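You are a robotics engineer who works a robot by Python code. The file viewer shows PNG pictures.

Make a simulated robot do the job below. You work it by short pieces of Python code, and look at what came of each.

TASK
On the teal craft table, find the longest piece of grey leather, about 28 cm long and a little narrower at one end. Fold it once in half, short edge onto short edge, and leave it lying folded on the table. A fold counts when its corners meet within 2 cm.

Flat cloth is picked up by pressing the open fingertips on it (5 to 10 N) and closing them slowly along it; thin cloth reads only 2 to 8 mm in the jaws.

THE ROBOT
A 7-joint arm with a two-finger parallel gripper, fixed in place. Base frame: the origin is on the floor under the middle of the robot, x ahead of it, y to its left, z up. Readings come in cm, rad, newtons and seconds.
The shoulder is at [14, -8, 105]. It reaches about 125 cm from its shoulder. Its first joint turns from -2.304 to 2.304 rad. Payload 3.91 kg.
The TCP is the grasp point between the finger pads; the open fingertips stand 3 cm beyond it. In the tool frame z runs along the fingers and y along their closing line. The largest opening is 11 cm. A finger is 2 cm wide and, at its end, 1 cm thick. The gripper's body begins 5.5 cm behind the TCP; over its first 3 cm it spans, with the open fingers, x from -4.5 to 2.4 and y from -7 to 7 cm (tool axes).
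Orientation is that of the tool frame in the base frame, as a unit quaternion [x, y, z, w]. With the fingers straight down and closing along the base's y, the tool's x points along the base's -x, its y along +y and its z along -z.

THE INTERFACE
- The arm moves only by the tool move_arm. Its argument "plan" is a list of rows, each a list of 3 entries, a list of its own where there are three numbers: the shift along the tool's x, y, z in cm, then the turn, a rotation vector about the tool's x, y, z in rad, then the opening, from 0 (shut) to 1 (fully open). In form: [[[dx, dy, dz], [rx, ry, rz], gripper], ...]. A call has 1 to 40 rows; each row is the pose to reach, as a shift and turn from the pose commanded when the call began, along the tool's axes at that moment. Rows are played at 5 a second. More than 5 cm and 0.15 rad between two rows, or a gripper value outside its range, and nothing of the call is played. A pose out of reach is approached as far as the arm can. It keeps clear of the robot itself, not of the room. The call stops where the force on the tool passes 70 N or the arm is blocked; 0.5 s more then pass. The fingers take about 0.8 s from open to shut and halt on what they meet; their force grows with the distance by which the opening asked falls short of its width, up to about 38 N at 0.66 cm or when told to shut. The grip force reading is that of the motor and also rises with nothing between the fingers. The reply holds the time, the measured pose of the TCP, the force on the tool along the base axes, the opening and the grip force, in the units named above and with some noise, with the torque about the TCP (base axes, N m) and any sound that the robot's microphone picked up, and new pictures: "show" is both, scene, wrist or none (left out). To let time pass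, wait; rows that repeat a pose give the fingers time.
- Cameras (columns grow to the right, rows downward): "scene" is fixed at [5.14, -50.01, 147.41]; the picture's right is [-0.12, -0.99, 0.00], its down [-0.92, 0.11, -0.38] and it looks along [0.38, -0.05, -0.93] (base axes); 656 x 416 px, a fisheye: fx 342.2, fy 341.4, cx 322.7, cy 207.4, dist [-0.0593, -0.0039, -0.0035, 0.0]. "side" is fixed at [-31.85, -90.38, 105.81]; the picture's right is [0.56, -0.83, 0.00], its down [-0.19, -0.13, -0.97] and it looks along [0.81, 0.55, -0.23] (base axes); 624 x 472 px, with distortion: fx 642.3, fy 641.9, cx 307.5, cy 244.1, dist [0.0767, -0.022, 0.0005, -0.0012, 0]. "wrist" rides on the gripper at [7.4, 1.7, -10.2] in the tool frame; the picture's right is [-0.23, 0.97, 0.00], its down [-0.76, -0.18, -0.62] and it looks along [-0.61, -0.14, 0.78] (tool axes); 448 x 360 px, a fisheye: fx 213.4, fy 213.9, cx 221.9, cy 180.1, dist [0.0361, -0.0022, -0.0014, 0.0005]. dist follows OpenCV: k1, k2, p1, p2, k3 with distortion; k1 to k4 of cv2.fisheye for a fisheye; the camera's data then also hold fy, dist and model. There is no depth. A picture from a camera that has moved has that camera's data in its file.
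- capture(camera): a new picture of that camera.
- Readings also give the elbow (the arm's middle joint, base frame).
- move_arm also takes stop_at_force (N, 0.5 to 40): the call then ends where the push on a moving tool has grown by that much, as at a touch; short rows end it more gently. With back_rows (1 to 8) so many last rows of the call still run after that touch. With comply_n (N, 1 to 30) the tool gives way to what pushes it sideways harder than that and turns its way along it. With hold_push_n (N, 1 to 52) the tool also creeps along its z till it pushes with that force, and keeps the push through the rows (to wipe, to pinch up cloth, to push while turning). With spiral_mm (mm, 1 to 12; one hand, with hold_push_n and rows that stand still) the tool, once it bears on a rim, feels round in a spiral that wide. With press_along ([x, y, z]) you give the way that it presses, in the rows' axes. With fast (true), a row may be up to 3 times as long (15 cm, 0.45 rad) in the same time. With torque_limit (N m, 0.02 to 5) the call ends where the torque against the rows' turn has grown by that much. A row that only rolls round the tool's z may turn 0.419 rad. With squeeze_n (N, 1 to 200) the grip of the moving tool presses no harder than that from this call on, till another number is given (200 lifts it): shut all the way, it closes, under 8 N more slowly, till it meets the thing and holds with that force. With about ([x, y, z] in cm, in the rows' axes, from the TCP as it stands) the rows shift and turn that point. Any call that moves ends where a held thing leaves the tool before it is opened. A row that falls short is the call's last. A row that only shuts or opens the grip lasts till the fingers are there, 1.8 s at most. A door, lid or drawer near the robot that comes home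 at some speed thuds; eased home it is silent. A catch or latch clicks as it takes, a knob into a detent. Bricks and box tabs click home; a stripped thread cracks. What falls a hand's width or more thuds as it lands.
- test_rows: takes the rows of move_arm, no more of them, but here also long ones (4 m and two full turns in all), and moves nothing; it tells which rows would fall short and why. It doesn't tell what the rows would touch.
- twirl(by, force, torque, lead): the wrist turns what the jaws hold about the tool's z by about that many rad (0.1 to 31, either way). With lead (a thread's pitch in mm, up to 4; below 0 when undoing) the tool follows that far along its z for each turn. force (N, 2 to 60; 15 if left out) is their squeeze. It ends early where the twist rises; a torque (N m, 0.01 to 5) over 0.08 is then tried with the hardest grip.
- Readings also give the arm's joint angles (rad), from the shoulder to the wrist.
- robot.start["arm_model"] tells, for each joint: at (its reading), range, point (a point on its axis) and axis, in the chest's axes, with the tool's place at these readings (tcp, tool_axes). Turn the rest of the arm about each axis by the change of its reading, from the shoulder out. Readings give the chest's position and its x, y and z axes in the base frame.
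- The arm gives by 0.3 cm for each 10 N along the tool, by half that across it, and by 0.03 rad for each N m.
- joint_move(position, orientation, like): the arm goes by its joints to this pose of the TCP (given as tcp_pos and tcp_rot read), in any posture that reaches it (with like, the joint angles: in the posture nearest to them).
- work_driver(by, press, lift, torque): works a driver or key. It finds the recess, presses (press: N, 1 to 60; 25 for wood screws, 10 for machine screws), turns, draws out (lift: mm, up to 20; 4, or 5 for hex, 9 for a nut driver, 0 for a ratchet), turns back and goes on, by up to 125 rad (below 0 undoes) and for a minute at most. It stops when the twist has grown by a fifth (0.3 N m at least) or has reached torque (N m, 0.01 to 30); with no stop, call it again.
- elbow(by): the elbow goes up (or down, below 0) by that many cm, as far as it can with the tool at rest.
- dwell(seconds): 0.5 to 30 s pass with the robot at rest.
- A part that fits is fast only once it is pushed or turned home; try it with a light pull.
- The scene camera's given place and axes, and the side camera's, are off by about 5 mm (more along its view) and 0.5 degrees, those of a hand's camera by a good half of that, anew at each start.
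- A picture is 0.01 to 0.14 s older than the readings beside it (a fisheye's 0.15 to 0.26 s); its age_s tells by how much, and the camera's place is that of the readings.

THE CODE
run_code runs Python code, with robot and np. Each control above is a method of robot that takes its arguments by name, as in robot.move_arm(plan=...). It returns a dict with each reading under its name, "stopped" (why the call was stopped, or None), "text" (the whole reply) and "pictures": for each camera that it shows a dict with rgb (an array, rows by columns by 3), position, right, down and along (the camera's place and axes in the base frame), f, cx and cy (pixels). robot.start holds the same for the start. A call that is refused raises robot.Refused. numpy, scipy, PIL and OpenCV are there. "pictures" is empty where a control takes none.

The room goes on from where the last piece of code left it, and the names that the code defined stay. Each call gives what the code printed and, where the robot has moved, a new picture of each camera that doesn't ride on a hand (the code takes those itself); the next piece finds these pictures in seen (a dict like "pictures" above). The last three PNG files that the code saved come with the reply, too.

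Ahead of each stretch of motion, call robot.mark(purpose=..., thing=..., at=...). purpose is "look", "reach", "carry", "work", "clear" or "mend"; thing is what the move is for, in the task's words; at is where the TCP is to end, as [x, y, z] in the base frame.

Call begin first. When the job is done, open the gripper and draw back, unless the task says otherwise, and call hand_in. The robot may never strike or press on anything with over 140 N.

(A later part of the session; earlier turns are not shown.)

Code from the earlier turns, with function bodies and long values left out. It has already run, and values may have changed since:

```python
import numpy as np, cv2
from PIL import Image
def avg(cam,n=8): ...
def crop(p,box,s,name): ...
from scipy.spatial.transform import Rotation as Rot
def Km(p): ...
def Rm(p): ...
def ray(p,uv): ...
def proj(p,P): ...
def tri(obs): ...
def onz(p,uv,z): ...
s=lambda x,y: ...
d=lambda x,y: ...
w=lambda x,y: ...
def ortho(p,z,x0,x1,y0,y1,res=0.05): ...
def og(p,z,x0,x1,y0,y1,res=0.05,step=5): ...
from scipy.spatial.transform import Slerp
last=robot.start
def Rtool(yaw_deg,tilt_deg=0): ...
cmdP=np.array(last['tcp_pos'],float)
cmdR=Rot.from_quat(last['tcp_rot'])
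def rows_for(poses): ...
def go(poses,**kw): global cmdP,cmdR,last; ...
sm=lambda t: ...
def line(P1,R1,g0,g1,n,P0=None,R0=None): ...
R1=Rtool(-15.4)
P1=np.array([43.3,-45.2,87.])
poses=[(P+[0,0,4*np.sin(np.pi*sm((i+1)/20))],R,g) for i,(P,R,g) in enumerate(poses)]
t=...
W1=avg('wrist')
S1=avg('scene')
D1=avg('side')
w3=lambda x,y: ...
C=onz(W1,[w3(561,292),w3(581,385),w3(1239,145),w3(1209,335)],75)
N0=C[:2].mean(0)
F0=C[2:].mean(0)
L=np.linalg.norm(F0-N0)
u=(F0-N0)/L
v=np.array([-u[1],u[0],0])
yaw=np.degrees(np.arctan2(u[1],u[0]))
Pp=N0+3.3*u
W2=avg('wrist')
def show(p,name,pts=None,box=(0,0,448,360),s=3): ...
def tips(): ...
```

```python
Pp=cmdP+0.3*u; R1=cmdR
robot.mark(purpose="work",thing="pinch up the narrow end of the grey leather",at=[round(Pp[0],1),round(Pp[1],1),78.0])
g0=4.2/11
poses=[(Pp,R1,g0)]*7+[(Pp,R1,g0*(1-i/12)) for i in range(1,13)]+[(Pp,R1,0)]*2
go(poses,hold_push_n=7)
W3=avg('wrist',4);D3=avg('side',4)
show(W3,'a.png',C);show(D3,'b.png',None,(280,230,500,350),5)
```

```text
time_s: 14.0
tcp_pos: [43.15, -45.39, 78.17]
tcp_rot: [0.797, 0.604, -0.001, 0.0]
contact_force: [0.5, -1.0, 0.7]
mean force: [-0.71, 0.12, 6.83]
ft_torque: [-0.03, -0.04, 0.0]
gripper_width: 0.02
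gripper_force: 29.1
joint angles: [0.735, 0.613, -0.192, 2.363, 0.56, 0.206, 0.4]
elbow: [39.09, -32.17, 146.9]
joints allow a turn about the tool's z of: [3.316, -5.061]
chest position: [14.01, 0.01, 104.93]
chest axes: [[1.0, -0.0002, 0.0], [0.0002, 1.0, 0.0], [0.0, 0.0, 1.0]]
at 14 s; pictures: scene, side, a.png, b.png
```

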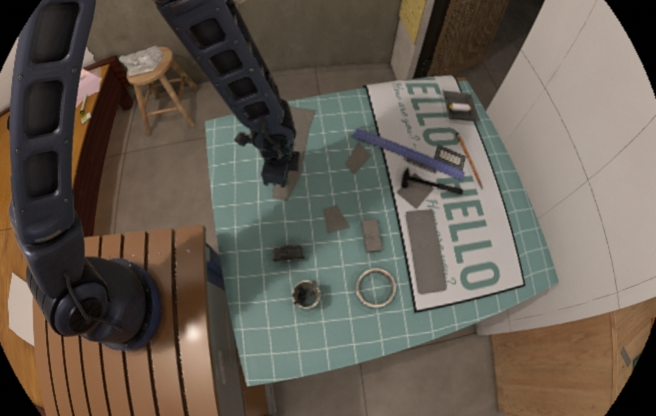

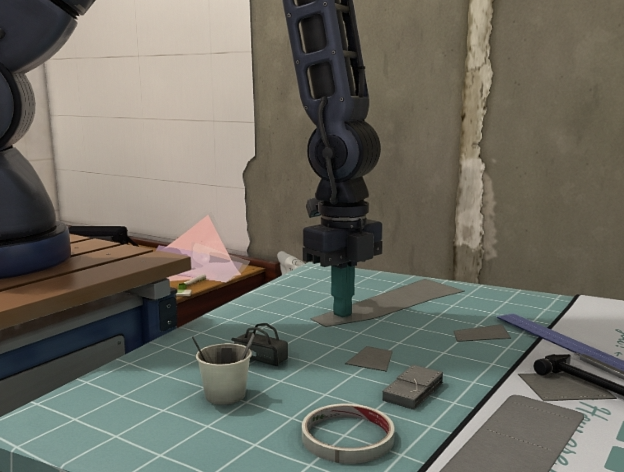

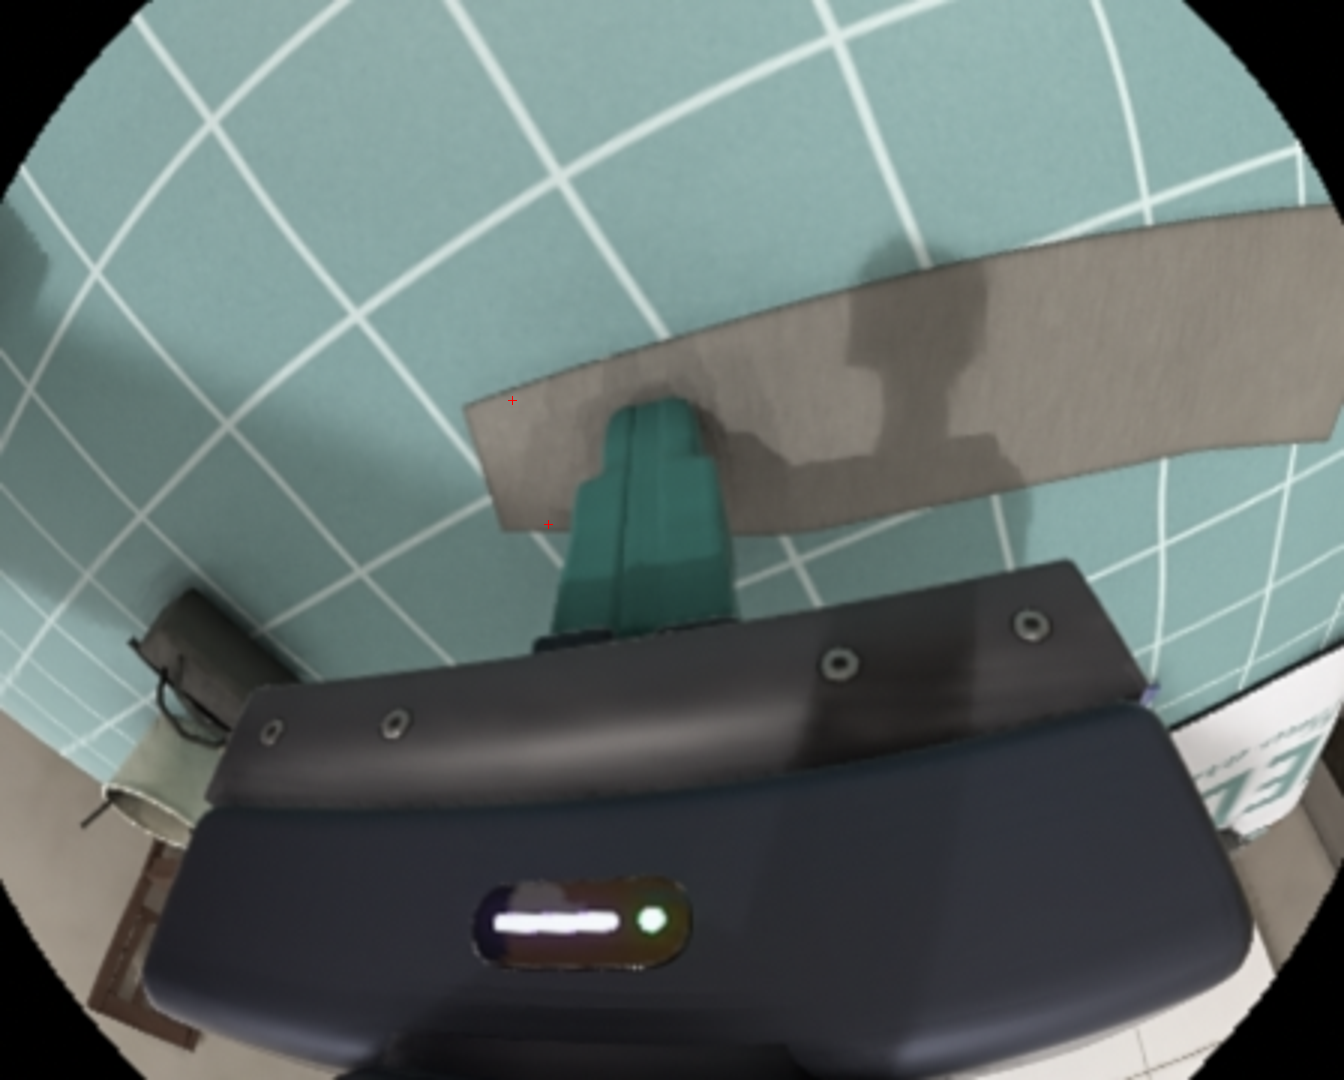

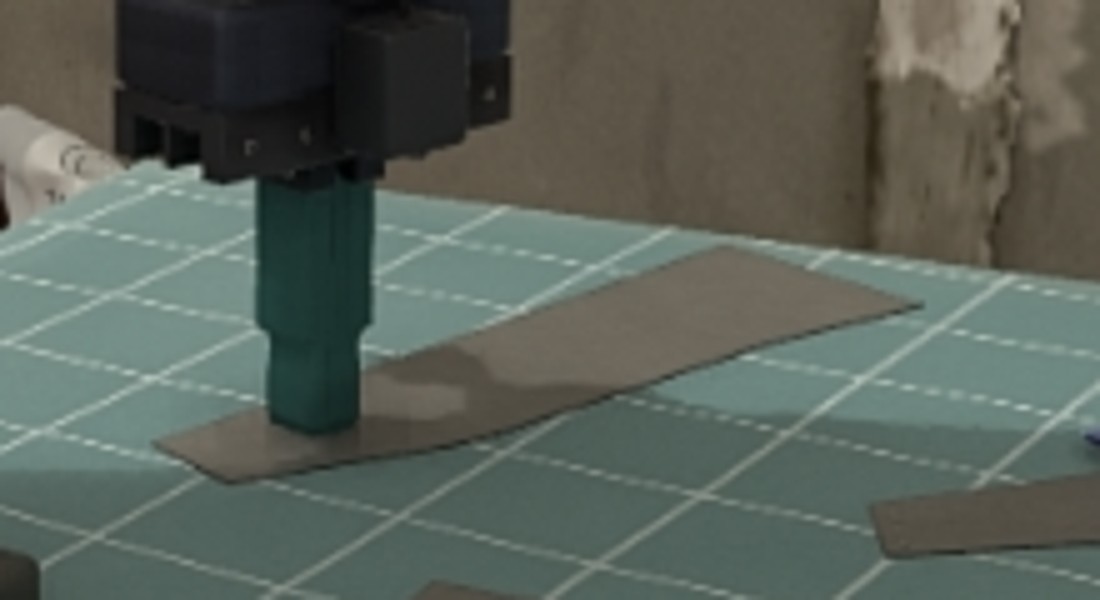

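```python
W3=avg('wrist',16)
print(robot.capture(camera='wrist')['text'])
def orthoUV(p,z,s0,s1,t0,t1,res=0.02,O=None):
    O=N0 if O is None else O
    ss=np.arange(s0,s1,res);ts=np.arange(t1,t0,-res);Sg,Tg=np.meshgrid(ss,ts)
    P=O+Sg.ravel()[:,None]*u+Tg.ravel()[:,None]*v;P[:,2]=z
    uv=proj(p,P).reshape(Sg.shape+(2,)).astype(np.float32)
    im=cv2.remap(p['rgb'],uv[...,0],uv[...,1],cv2.INTER_CUBIC).copy()
    for a in range(int(np.ceil(s0)),int(s1)+1):
        c=int((a-s0)/res);cv2.line(im,(c,0),(c,8),(255,0,0),1)
        if a%2==0: cv2.putText(im,str(a),(c-6,22),0,0.45,(255,255,0),1)
    for b in range(int(np.ceil(t0)),int(t1)+1):
        r=int((t1-b)/res);cv2.line(im,(0,r),(8,r),(255,0,0),1)
        if b%2==0: cv2.putText(im,str(b),(10,r+4),0,0.45,(255,255,0),1)
    return im
Image.fromarray(np.vstack([orthoUV(p,75.1,-3,30,-5.5,5.5,0.022) for p in (W1,W2,W3)])).save('a.png')
g=W3['rgb'][90:200,140:330].astype(float);g=np.clip((g-70)*2.6,0,255).astype(np.uint8)
Image.fromarray(g).resize((190*7,110*7),Image.BICUBIC).save('b.png')
```

```text
taken
at 14 s; pictures: a.png, b.png
```

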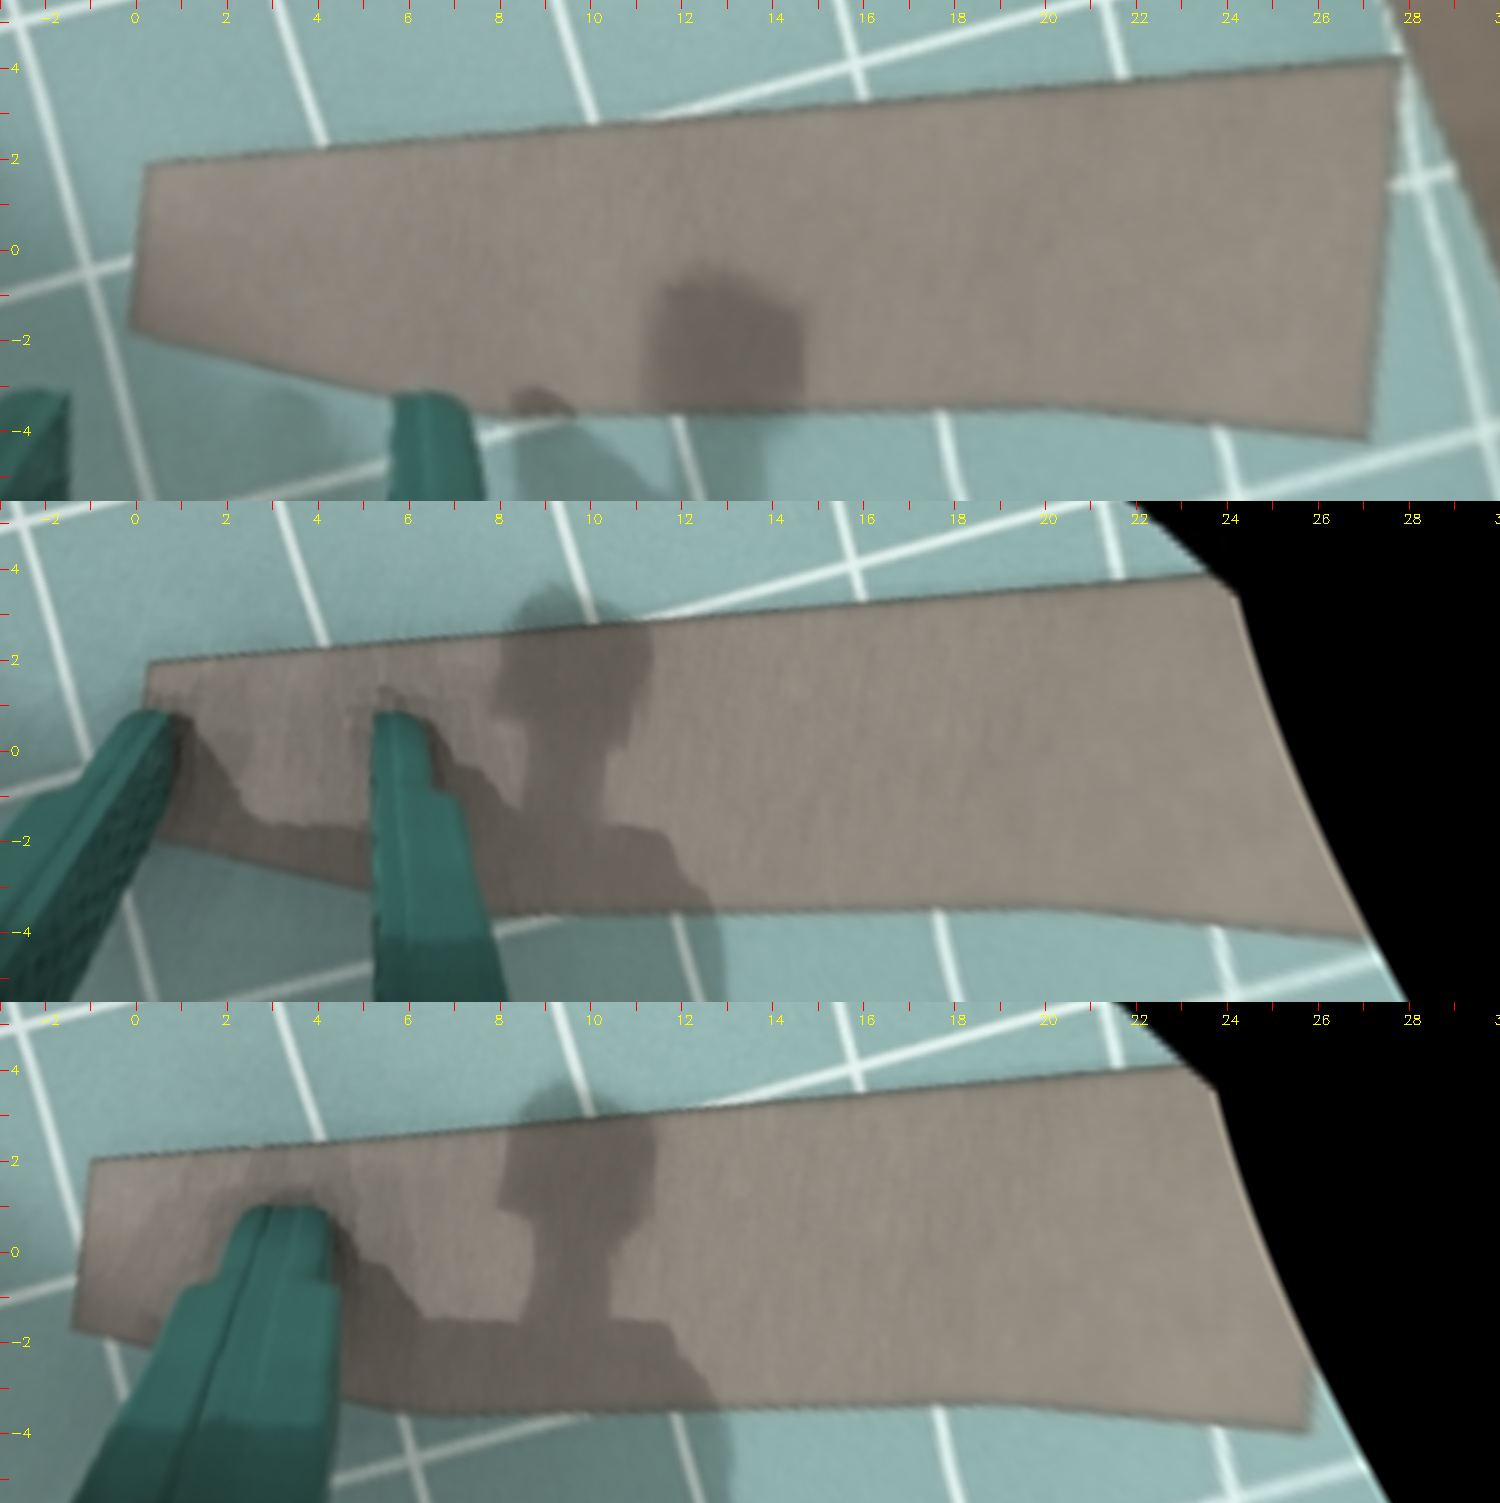

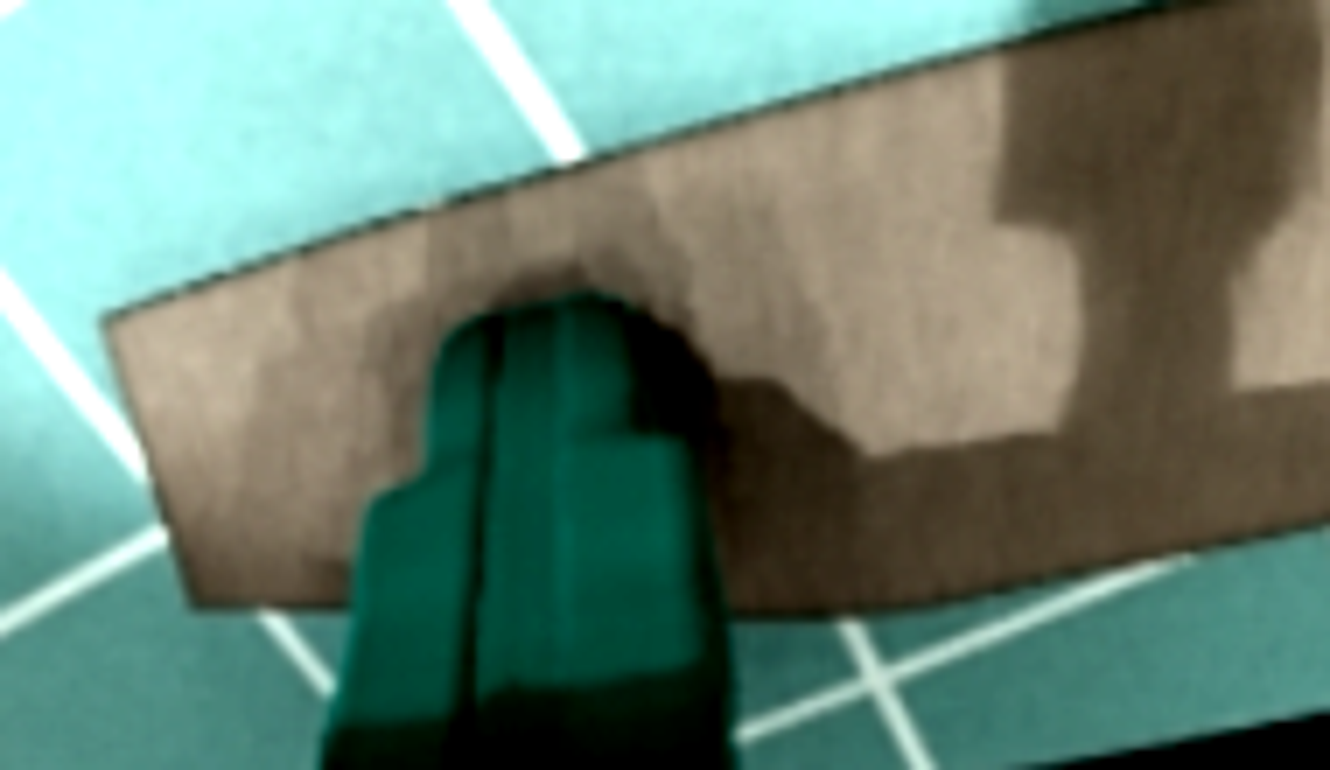

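```python
Pc=N0+4.15*u; Pc[2]=78.5
robot.mark(purpose="mend",thing="pinch the narrow end of the grey leather anew, with a wider span",at=[round(Pc[0],1),round(Pc[1],1),78.1])
g1=7/11; P0=cmdP.copy(); up=np.array([0,0,1.])
poses=[(P0+0.5*up,R1,0),(P0+0.9*up+0.2*u,R1,0.15),(Pc+0.7*up,R1,0.4),(Pc+0.7*up,R1,g1),(Pc+0.5*up,R1,g1),(Pc+0.2*up,R1,g1)]
go(poses)
go([(cmdP.copy(),R1,g1)]*7,hold_push_n=9)
W4=avg('wrist',4);show(W4,'a.png')
```

```text
time_s: 16.1
tcp_pos: [43.96, -45.45, 78.5]
tcp_rot: [0.797, 0.604, -0.001, 0.0]
contact_force: [0.0, 0.8, -0.8]
ft_torque: [0.0, -0.01, -0.02]
gripper_width: 7.01
gripper_force: 0.1
joint angles: [0.709, 0.611, -0.208, 2.353, 0.559, 0.223, 0.417]
elbow: [39.79, -31.27, 147.02]
joints allow a turn about the tool's z of: [3.316, -5.061]
chest position: [14.02, 0.01, 104.93]
chest axes: [[1.0, -0.0002, -0.0001], [0.0002, 1.0, 0.0001], [0.0001, -0.0001, 1.0]]
time_s: 17.6
tcp_pos: [43.92, -45.42, 78.12]
tcp_rot: [0.797, 0.604, -0.001, 0.0]
contact_force: [0.2, -0.6, 0.4]
mean force: [-0.82, 0.47, 7.14]
ft_torque: [0.02, -0.02, 0.0]
gripper_width: 7.01
gripper_force: 0.0
joint angles: [0.717, 0.616, -0.199, 2.353, 0.562, 0.216, 0.412]
elbow: [39.52, -31.54, 146.75]
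joints allow a turn about the tool's z of: [3.316, -5.061]
chest position: [14.0, 0.02, 104.93]
chest axes: [[1.0, -0.0002, 0.0001], [0.0002, 1.0, 0.0], [-0.0001, 0.0, 1.0]]
at 18 s; pictures: scene, side, a.png
```

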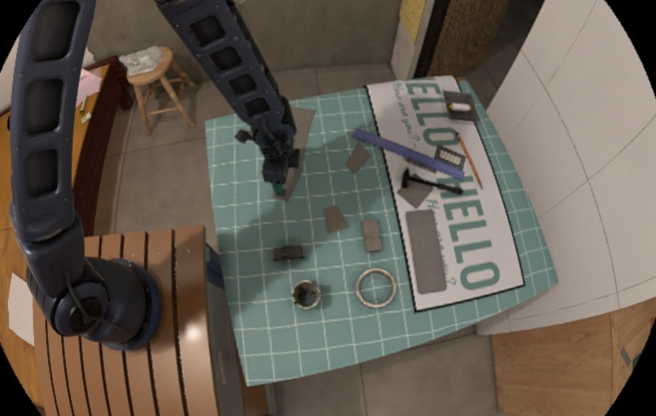

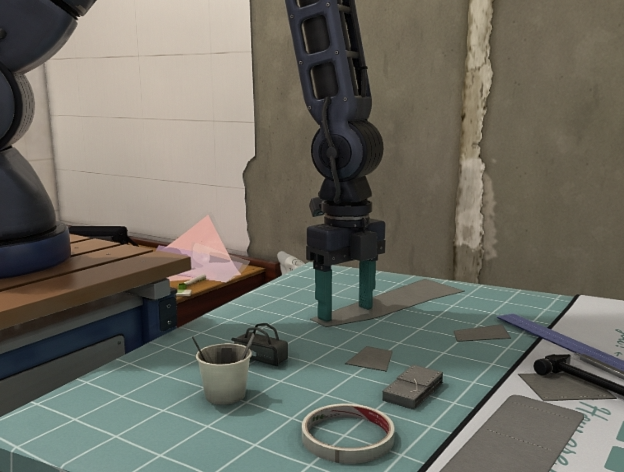

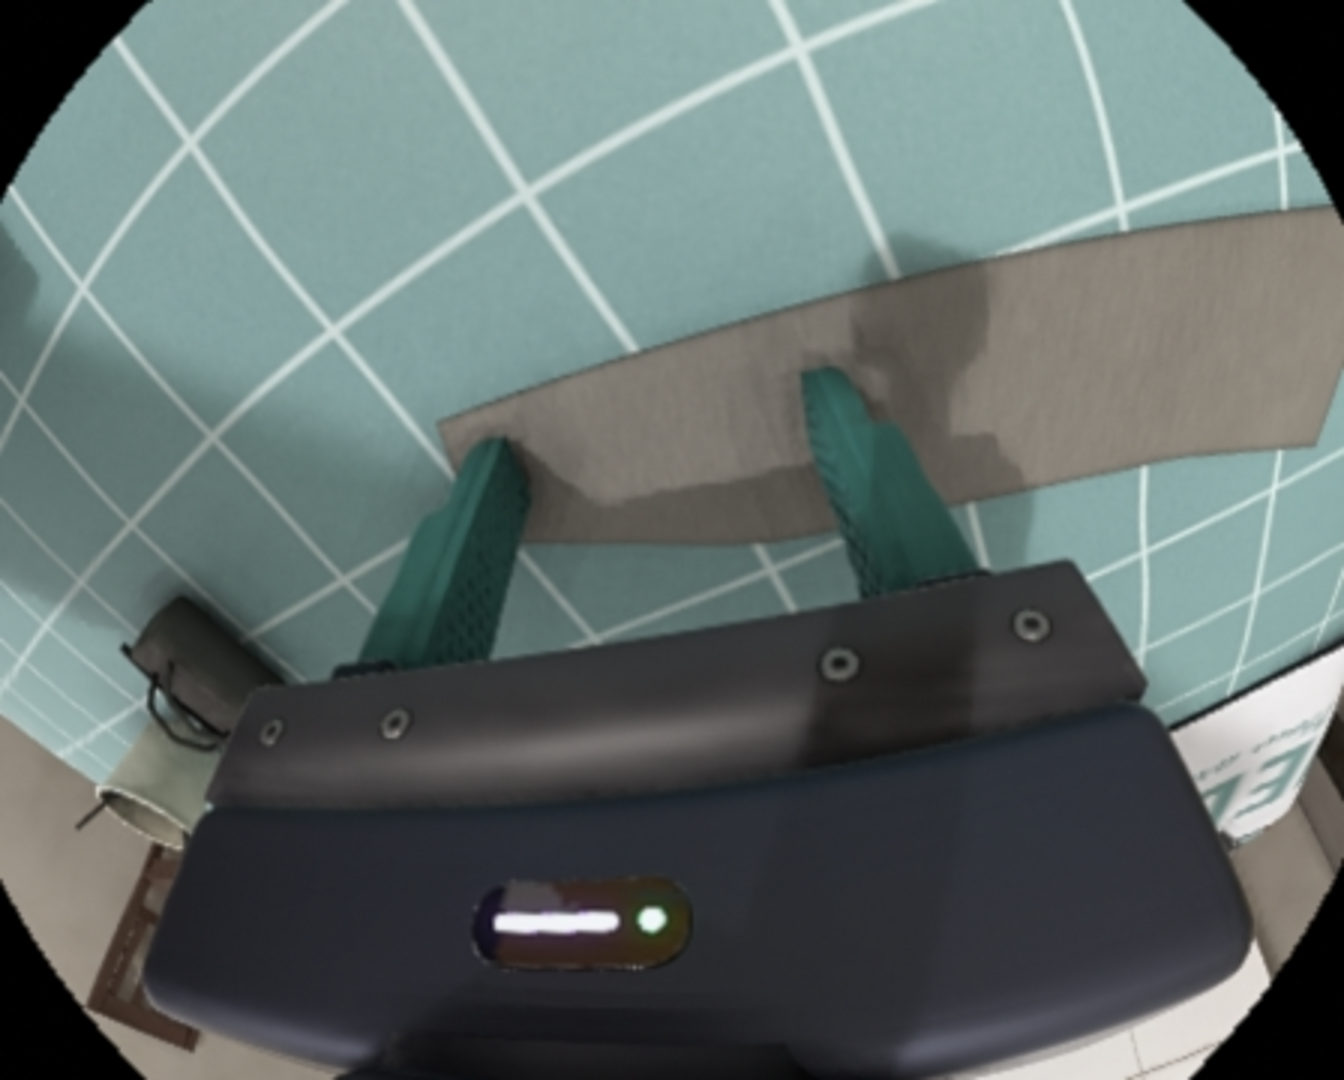

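```python
Pq=cmdP-0.3*up
go([(Pq,R1,g1)]*2)
if 5<last['contact_force'][2]<14:
    go([(Pq,R1,(7-0.375*i)/11) for i in range(1,5)])
W5=avg('wrist',4);D5=avg('side',4);show(W5,'a.png');show(D5,'b.png',None,(280,230,500,350),5)
```

```text
time_s: 18.4
tcp_pos: [43.9, -45.38, 78.11]
tcp_rot: [0.798, 0.603, -0.001, 0.001]
contact_force: [0.1, -0.7, 7.1]
ft_torque: [-0.03, -0.12, -0.04]
gripper_width: 7.01
gripper_force: 0.2
joint angles: [0.717, 0.616, -0.199, 2.353, 0.564, 0.213, 0.412]
elbow: [39.32, -31.63, 146.37]
joints allow a turn about the tool's z of: [3.316, -5.236]
chest position: [13.99, 0.03, 104.93]
chest axes: [[1.0, -0.0002, 0.0002], [0.0002, 1.0, -0.0002], [-0.0002, 0.0002, 1.0]]
time_s: 20.8
tcp_pos: [43.94, -45.41, 78.1]
tcp_rot: [0.796, 0.605, -0.001, 0.001]
contact_force: [-0.5, 0.4, 18.9]
mean force: [-1.15, 0.9, 18.22]
ft_torque: [0.05, 0.01, 0.0]
gripper_width: 5.48
gripper_force: 2.7
joint angles: [0.717, 0.616, -0.199, 2.353, 0.564, 0.213, 0.412]
elbow: [39.32, -31.63, 146.37]
joints allow a turn about the tool's z of: [3.316, -5.236]
chest position: [14.0, 0.03, 104.93]
chest axes: [[1.0, -0.0002, 0.0002], [0.0002, 1.0, -0.0001], [-0.0002, 0.0001, 1.0]]
at 21 s; pictures: scene, side, a.png, b.png
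```

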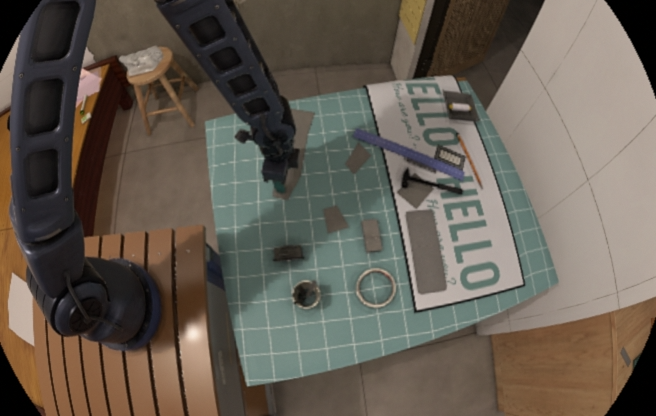

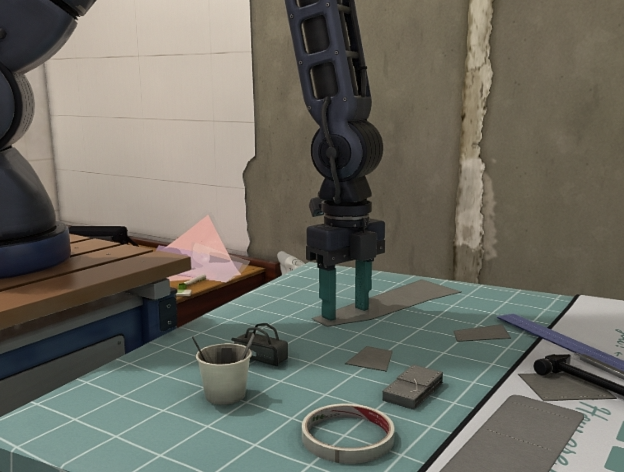

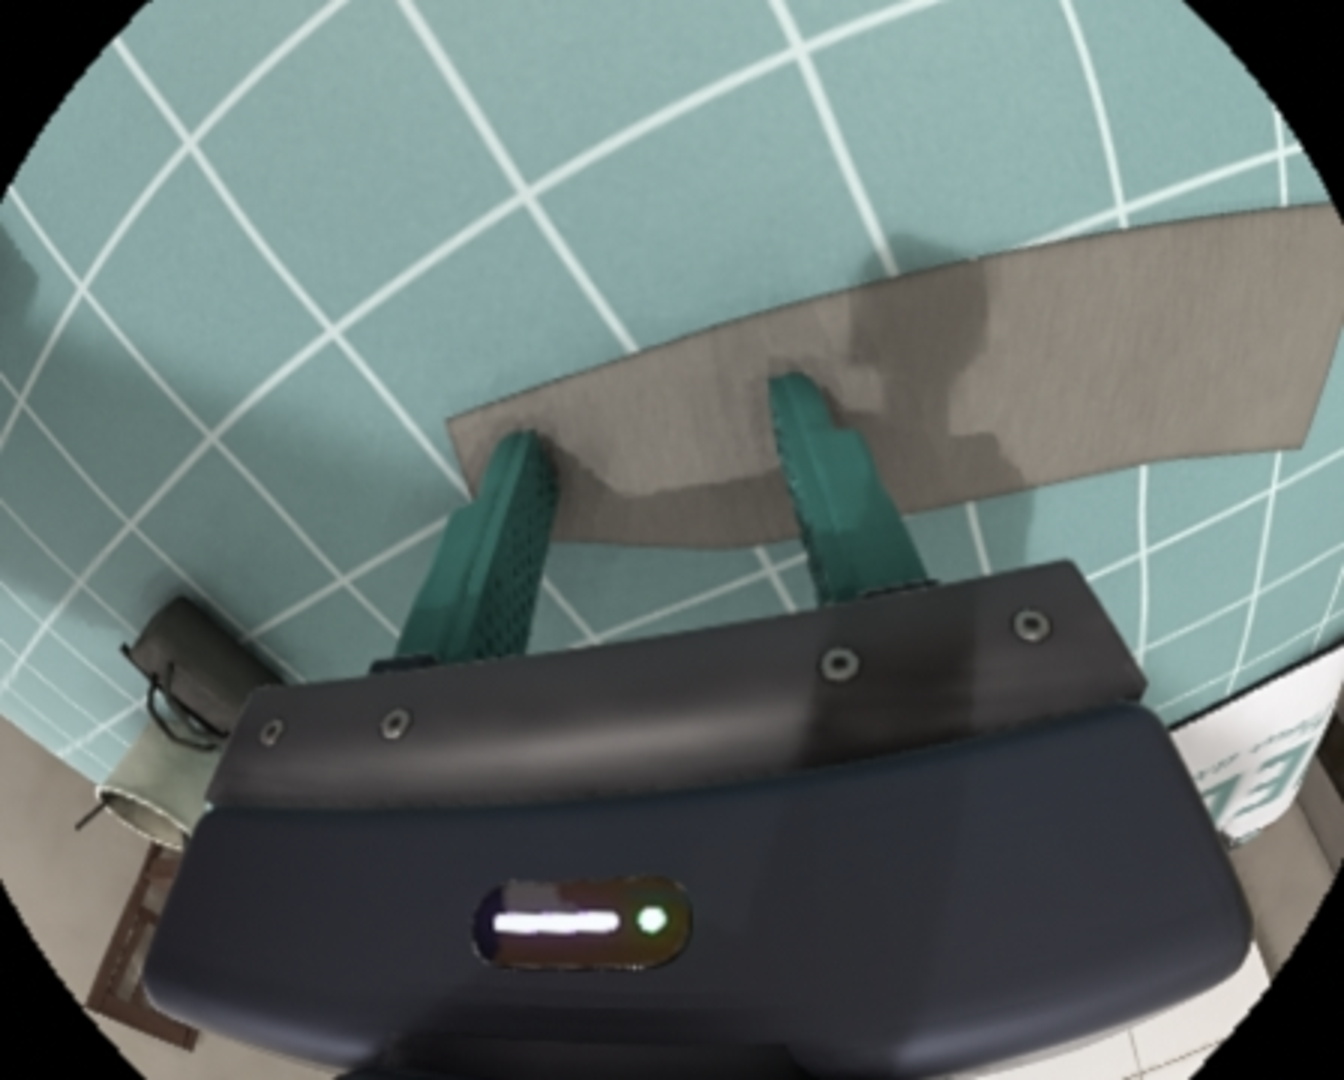

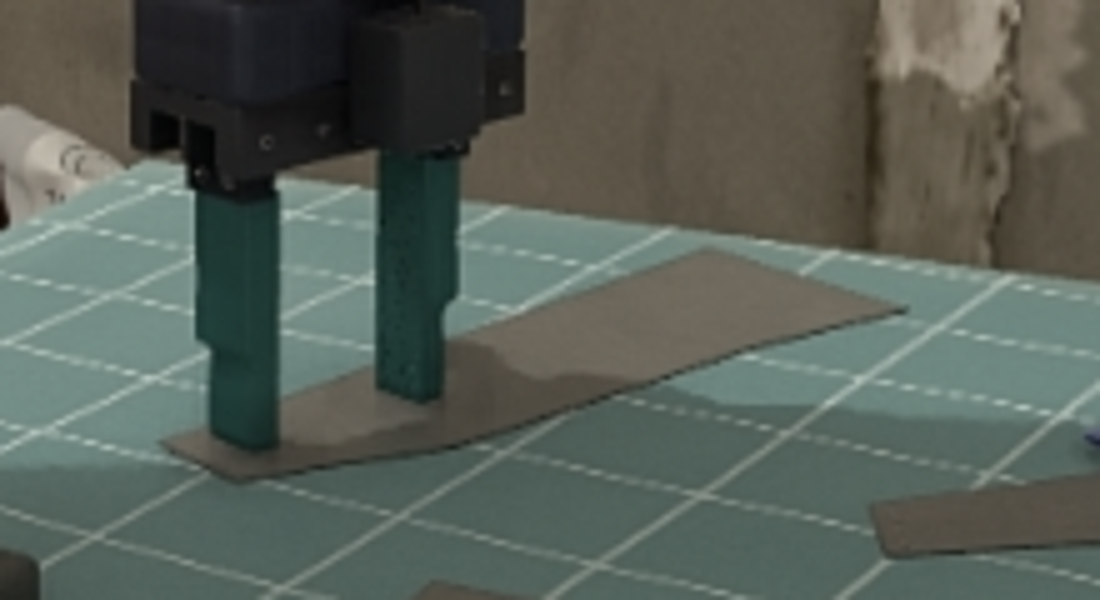

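```python
W5=avg('wrist',12);D5=avg('side',12)
Image.fromarray(np.vstack([orthoUV(p,75.1,-3,30,-5.5,5.5,0.022) for p in (W4,W5)])).save('a.png')
a=np.vstack([p['rgb'][285:335,305:415] for p in (D1,D5)])
Image.fromarray(np.clip((a.astype(float)-30)*2,0,255).astype(np.uint8)).resize((1210,1100),Image.BICUBIC).save('b.png')
```

```text
at 21 s; pictures: a.png, b.png
```

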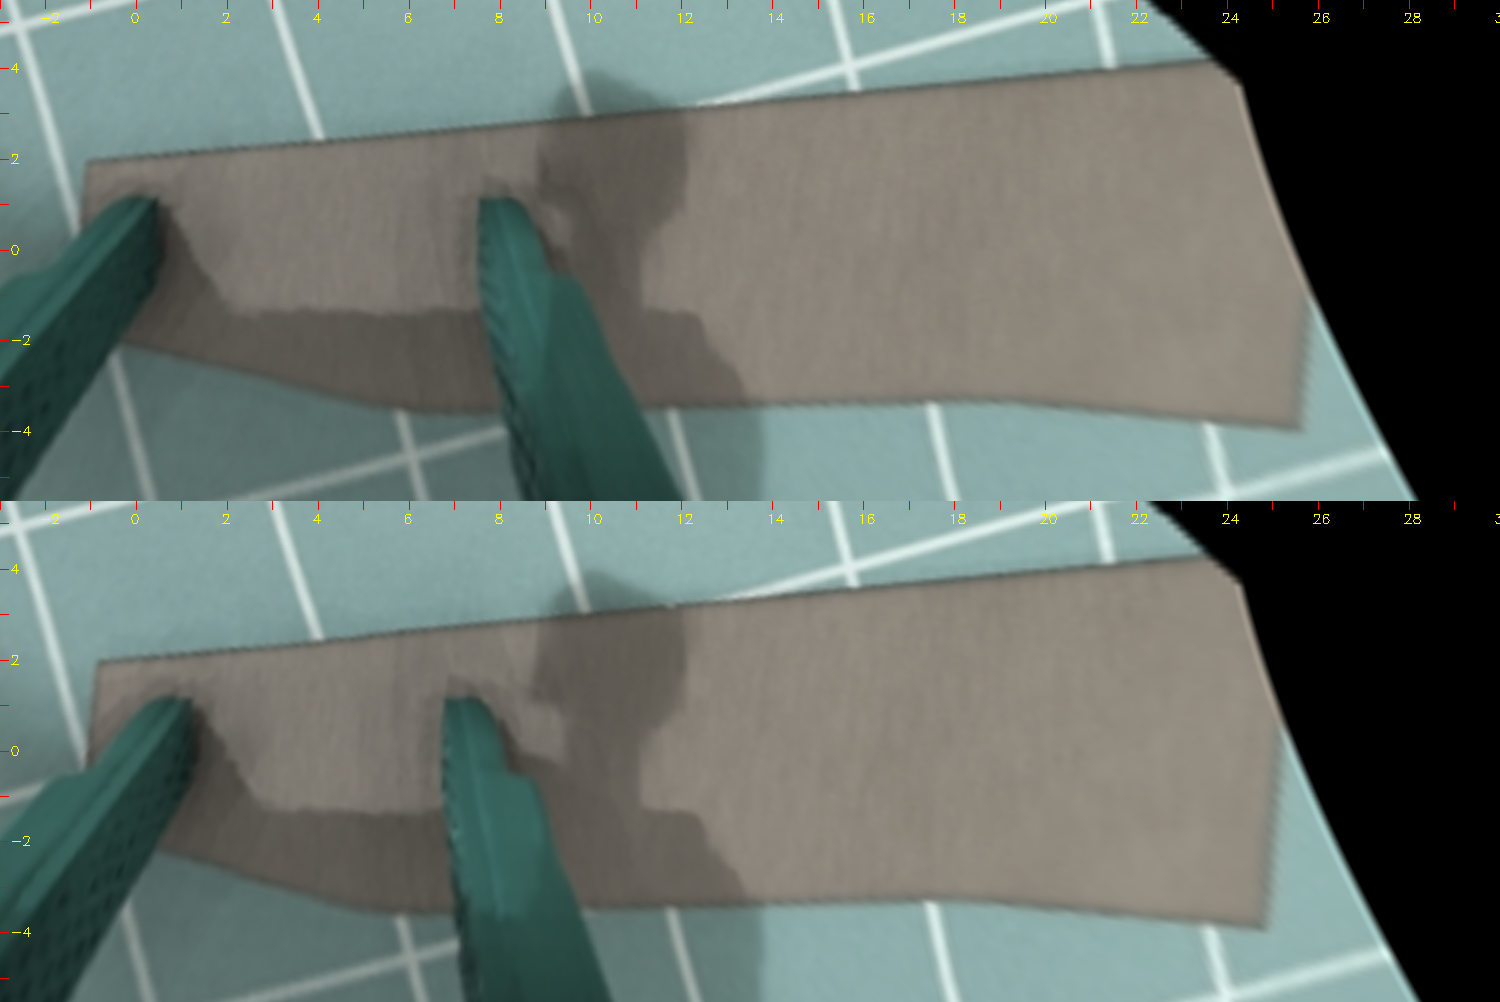

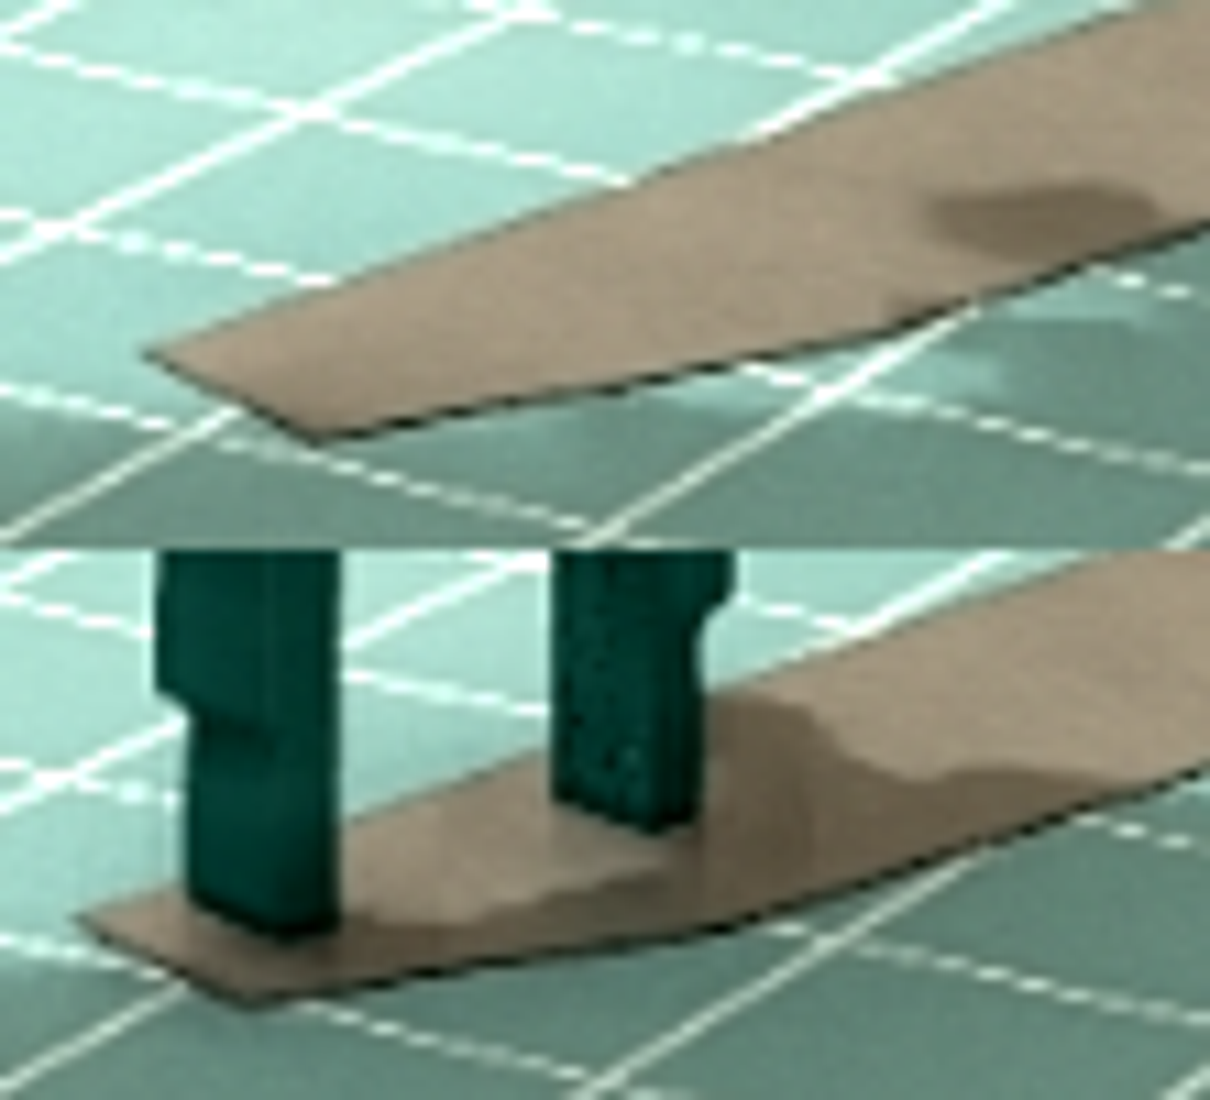

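```python
go([(Pq,R1,(5.5-0.4*i)/11) for i in range(1,6)])
W6=avg('wrist',6);D6=avg('side',6);show(D6,'b.png',None,(280,230,500,350),5)
Image.fromarray(np.vstack([orthoUV(p,75.1,-3,30,-5.5,5.5,0.022) for p in (W5,W6)])).save('a.png')
```

```text
time_s: 23.2
tcp_pos: [43.97, -45.4, 78.1]
tcp_rot: [0.796, 0.606, -0.001, 0.001]
contact_force: [-1.3, 0.7, 18.3]
mean force: [-0.57, 0.05, 18.11]
ft_torque: [0.06, -0.03, -0.03]
gripper_width: 3.47
gripper_force: 2.8
joint angles: [0.716, 0.616, -0.199, 2.353, 0.562, 0.213, 0.41]
elbow: [39.32, -31.63, 146.37]
joints allow a turn about the tool's z of: [3.316, -5.236]
chest position: [13.99, 0.03, 104.93]
chest axes: [[1.0, -0.0002, 0.0002], [0.0002, 1.0, -0.0001], [-0.0002, 0.0001, 1.0]]
at 23 s; pictures: scene, side, b.png, a.png
```

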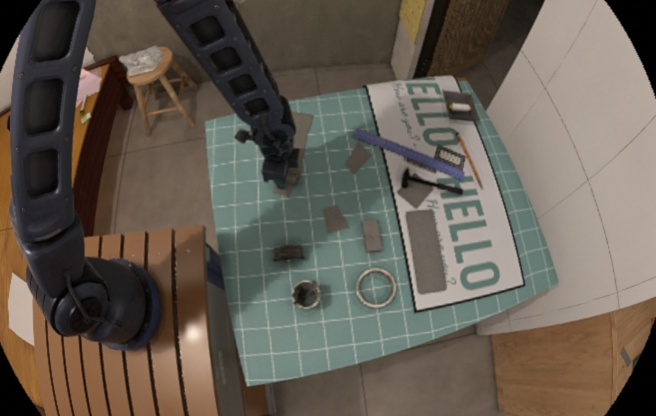

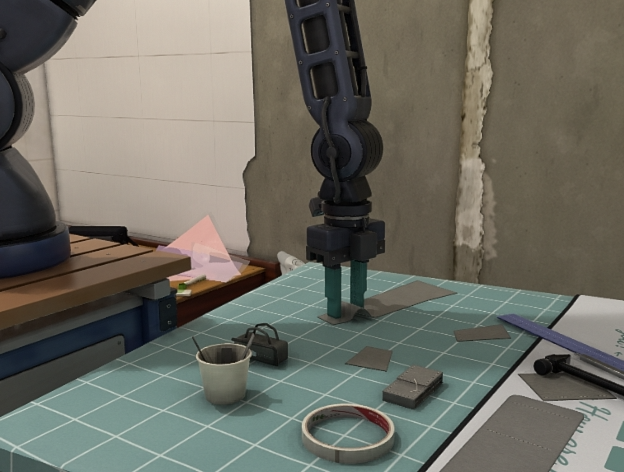

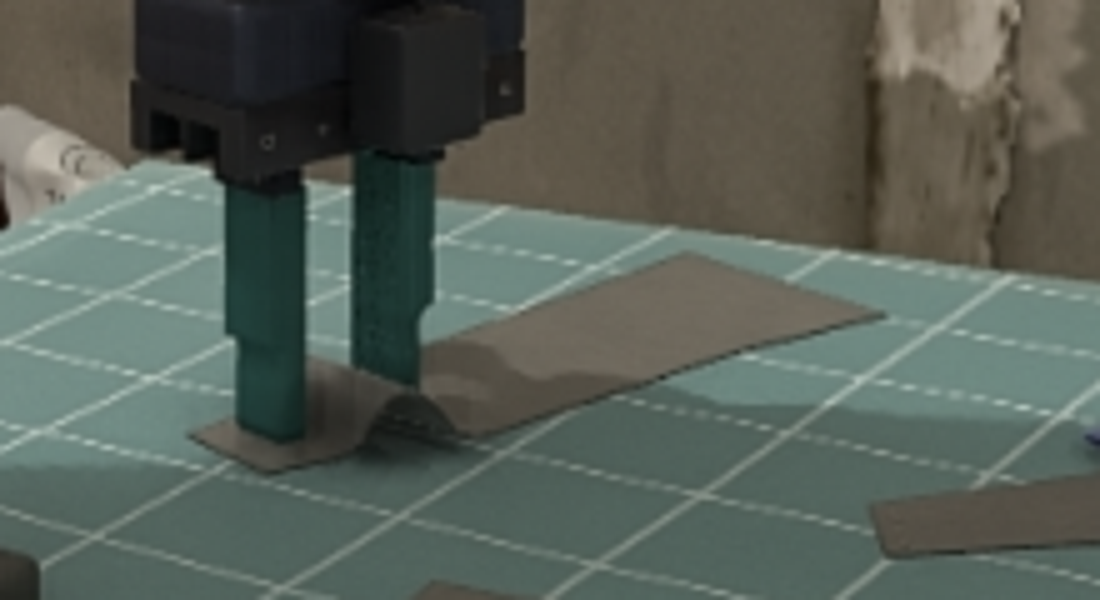

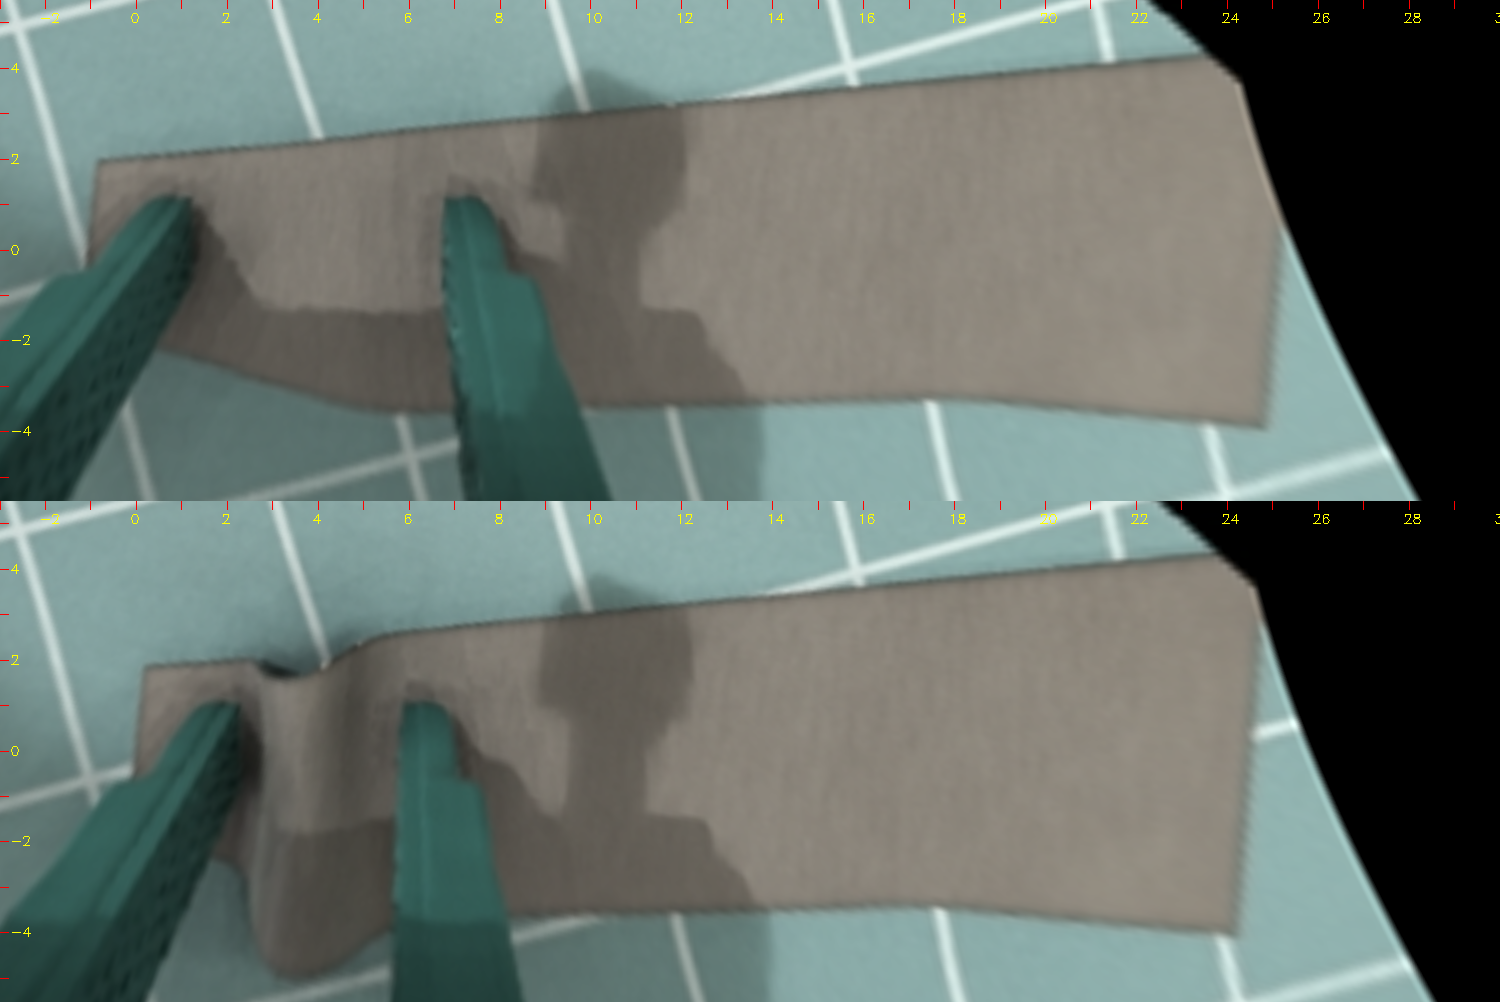

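```python
go([(Pq+0.1*up*min(1,i/2),R1,max(0,3.5-0.5*i)/11) for i in range(1,8)])
W7=avg('wrist',6);D7=avg('side',6);S7=avg('scene',6);show(D7,'b.png',None,(280,230,500,350),5);show(W7,'c.png')
Image.fromarray(np.vstack([orthoUV(p,75.1,-3,30,-5.5,5.5,0.022) for p in (W7,)])).save('a.png')
```

```text
time_s: 26.6
tcp_pos: [43.86, -45.3, 78.11]
tcp_rot: [0.795, 0.607, 0.0, 0.001]
contact_force: [-1.2, 1.0, 19.0]
mean force: [-0.57, 0.16, 15.24]
ft_torque: [0.01, 0.07, -0.02]
gripper_width: 0.24
gripper_force: 38.0
joint angles: [0.717, 0.616, -0.197, 2.354, 0.562, 0.211, 0.408]
elbow: [39.76, -31.48, 146.44]
joints allow a turn about the tool's z of: [3.316, -5.236]
chest position: [14.0, 0.03, 104.93]
chest axes: [[1.0, -0.0002, 0.0001], [0.0002, 1.0, -0.0001], [-0.0001, 0.0001, 1.0]]
at 27 s; pictures: scene, side, b.png, c.png, a.png
```

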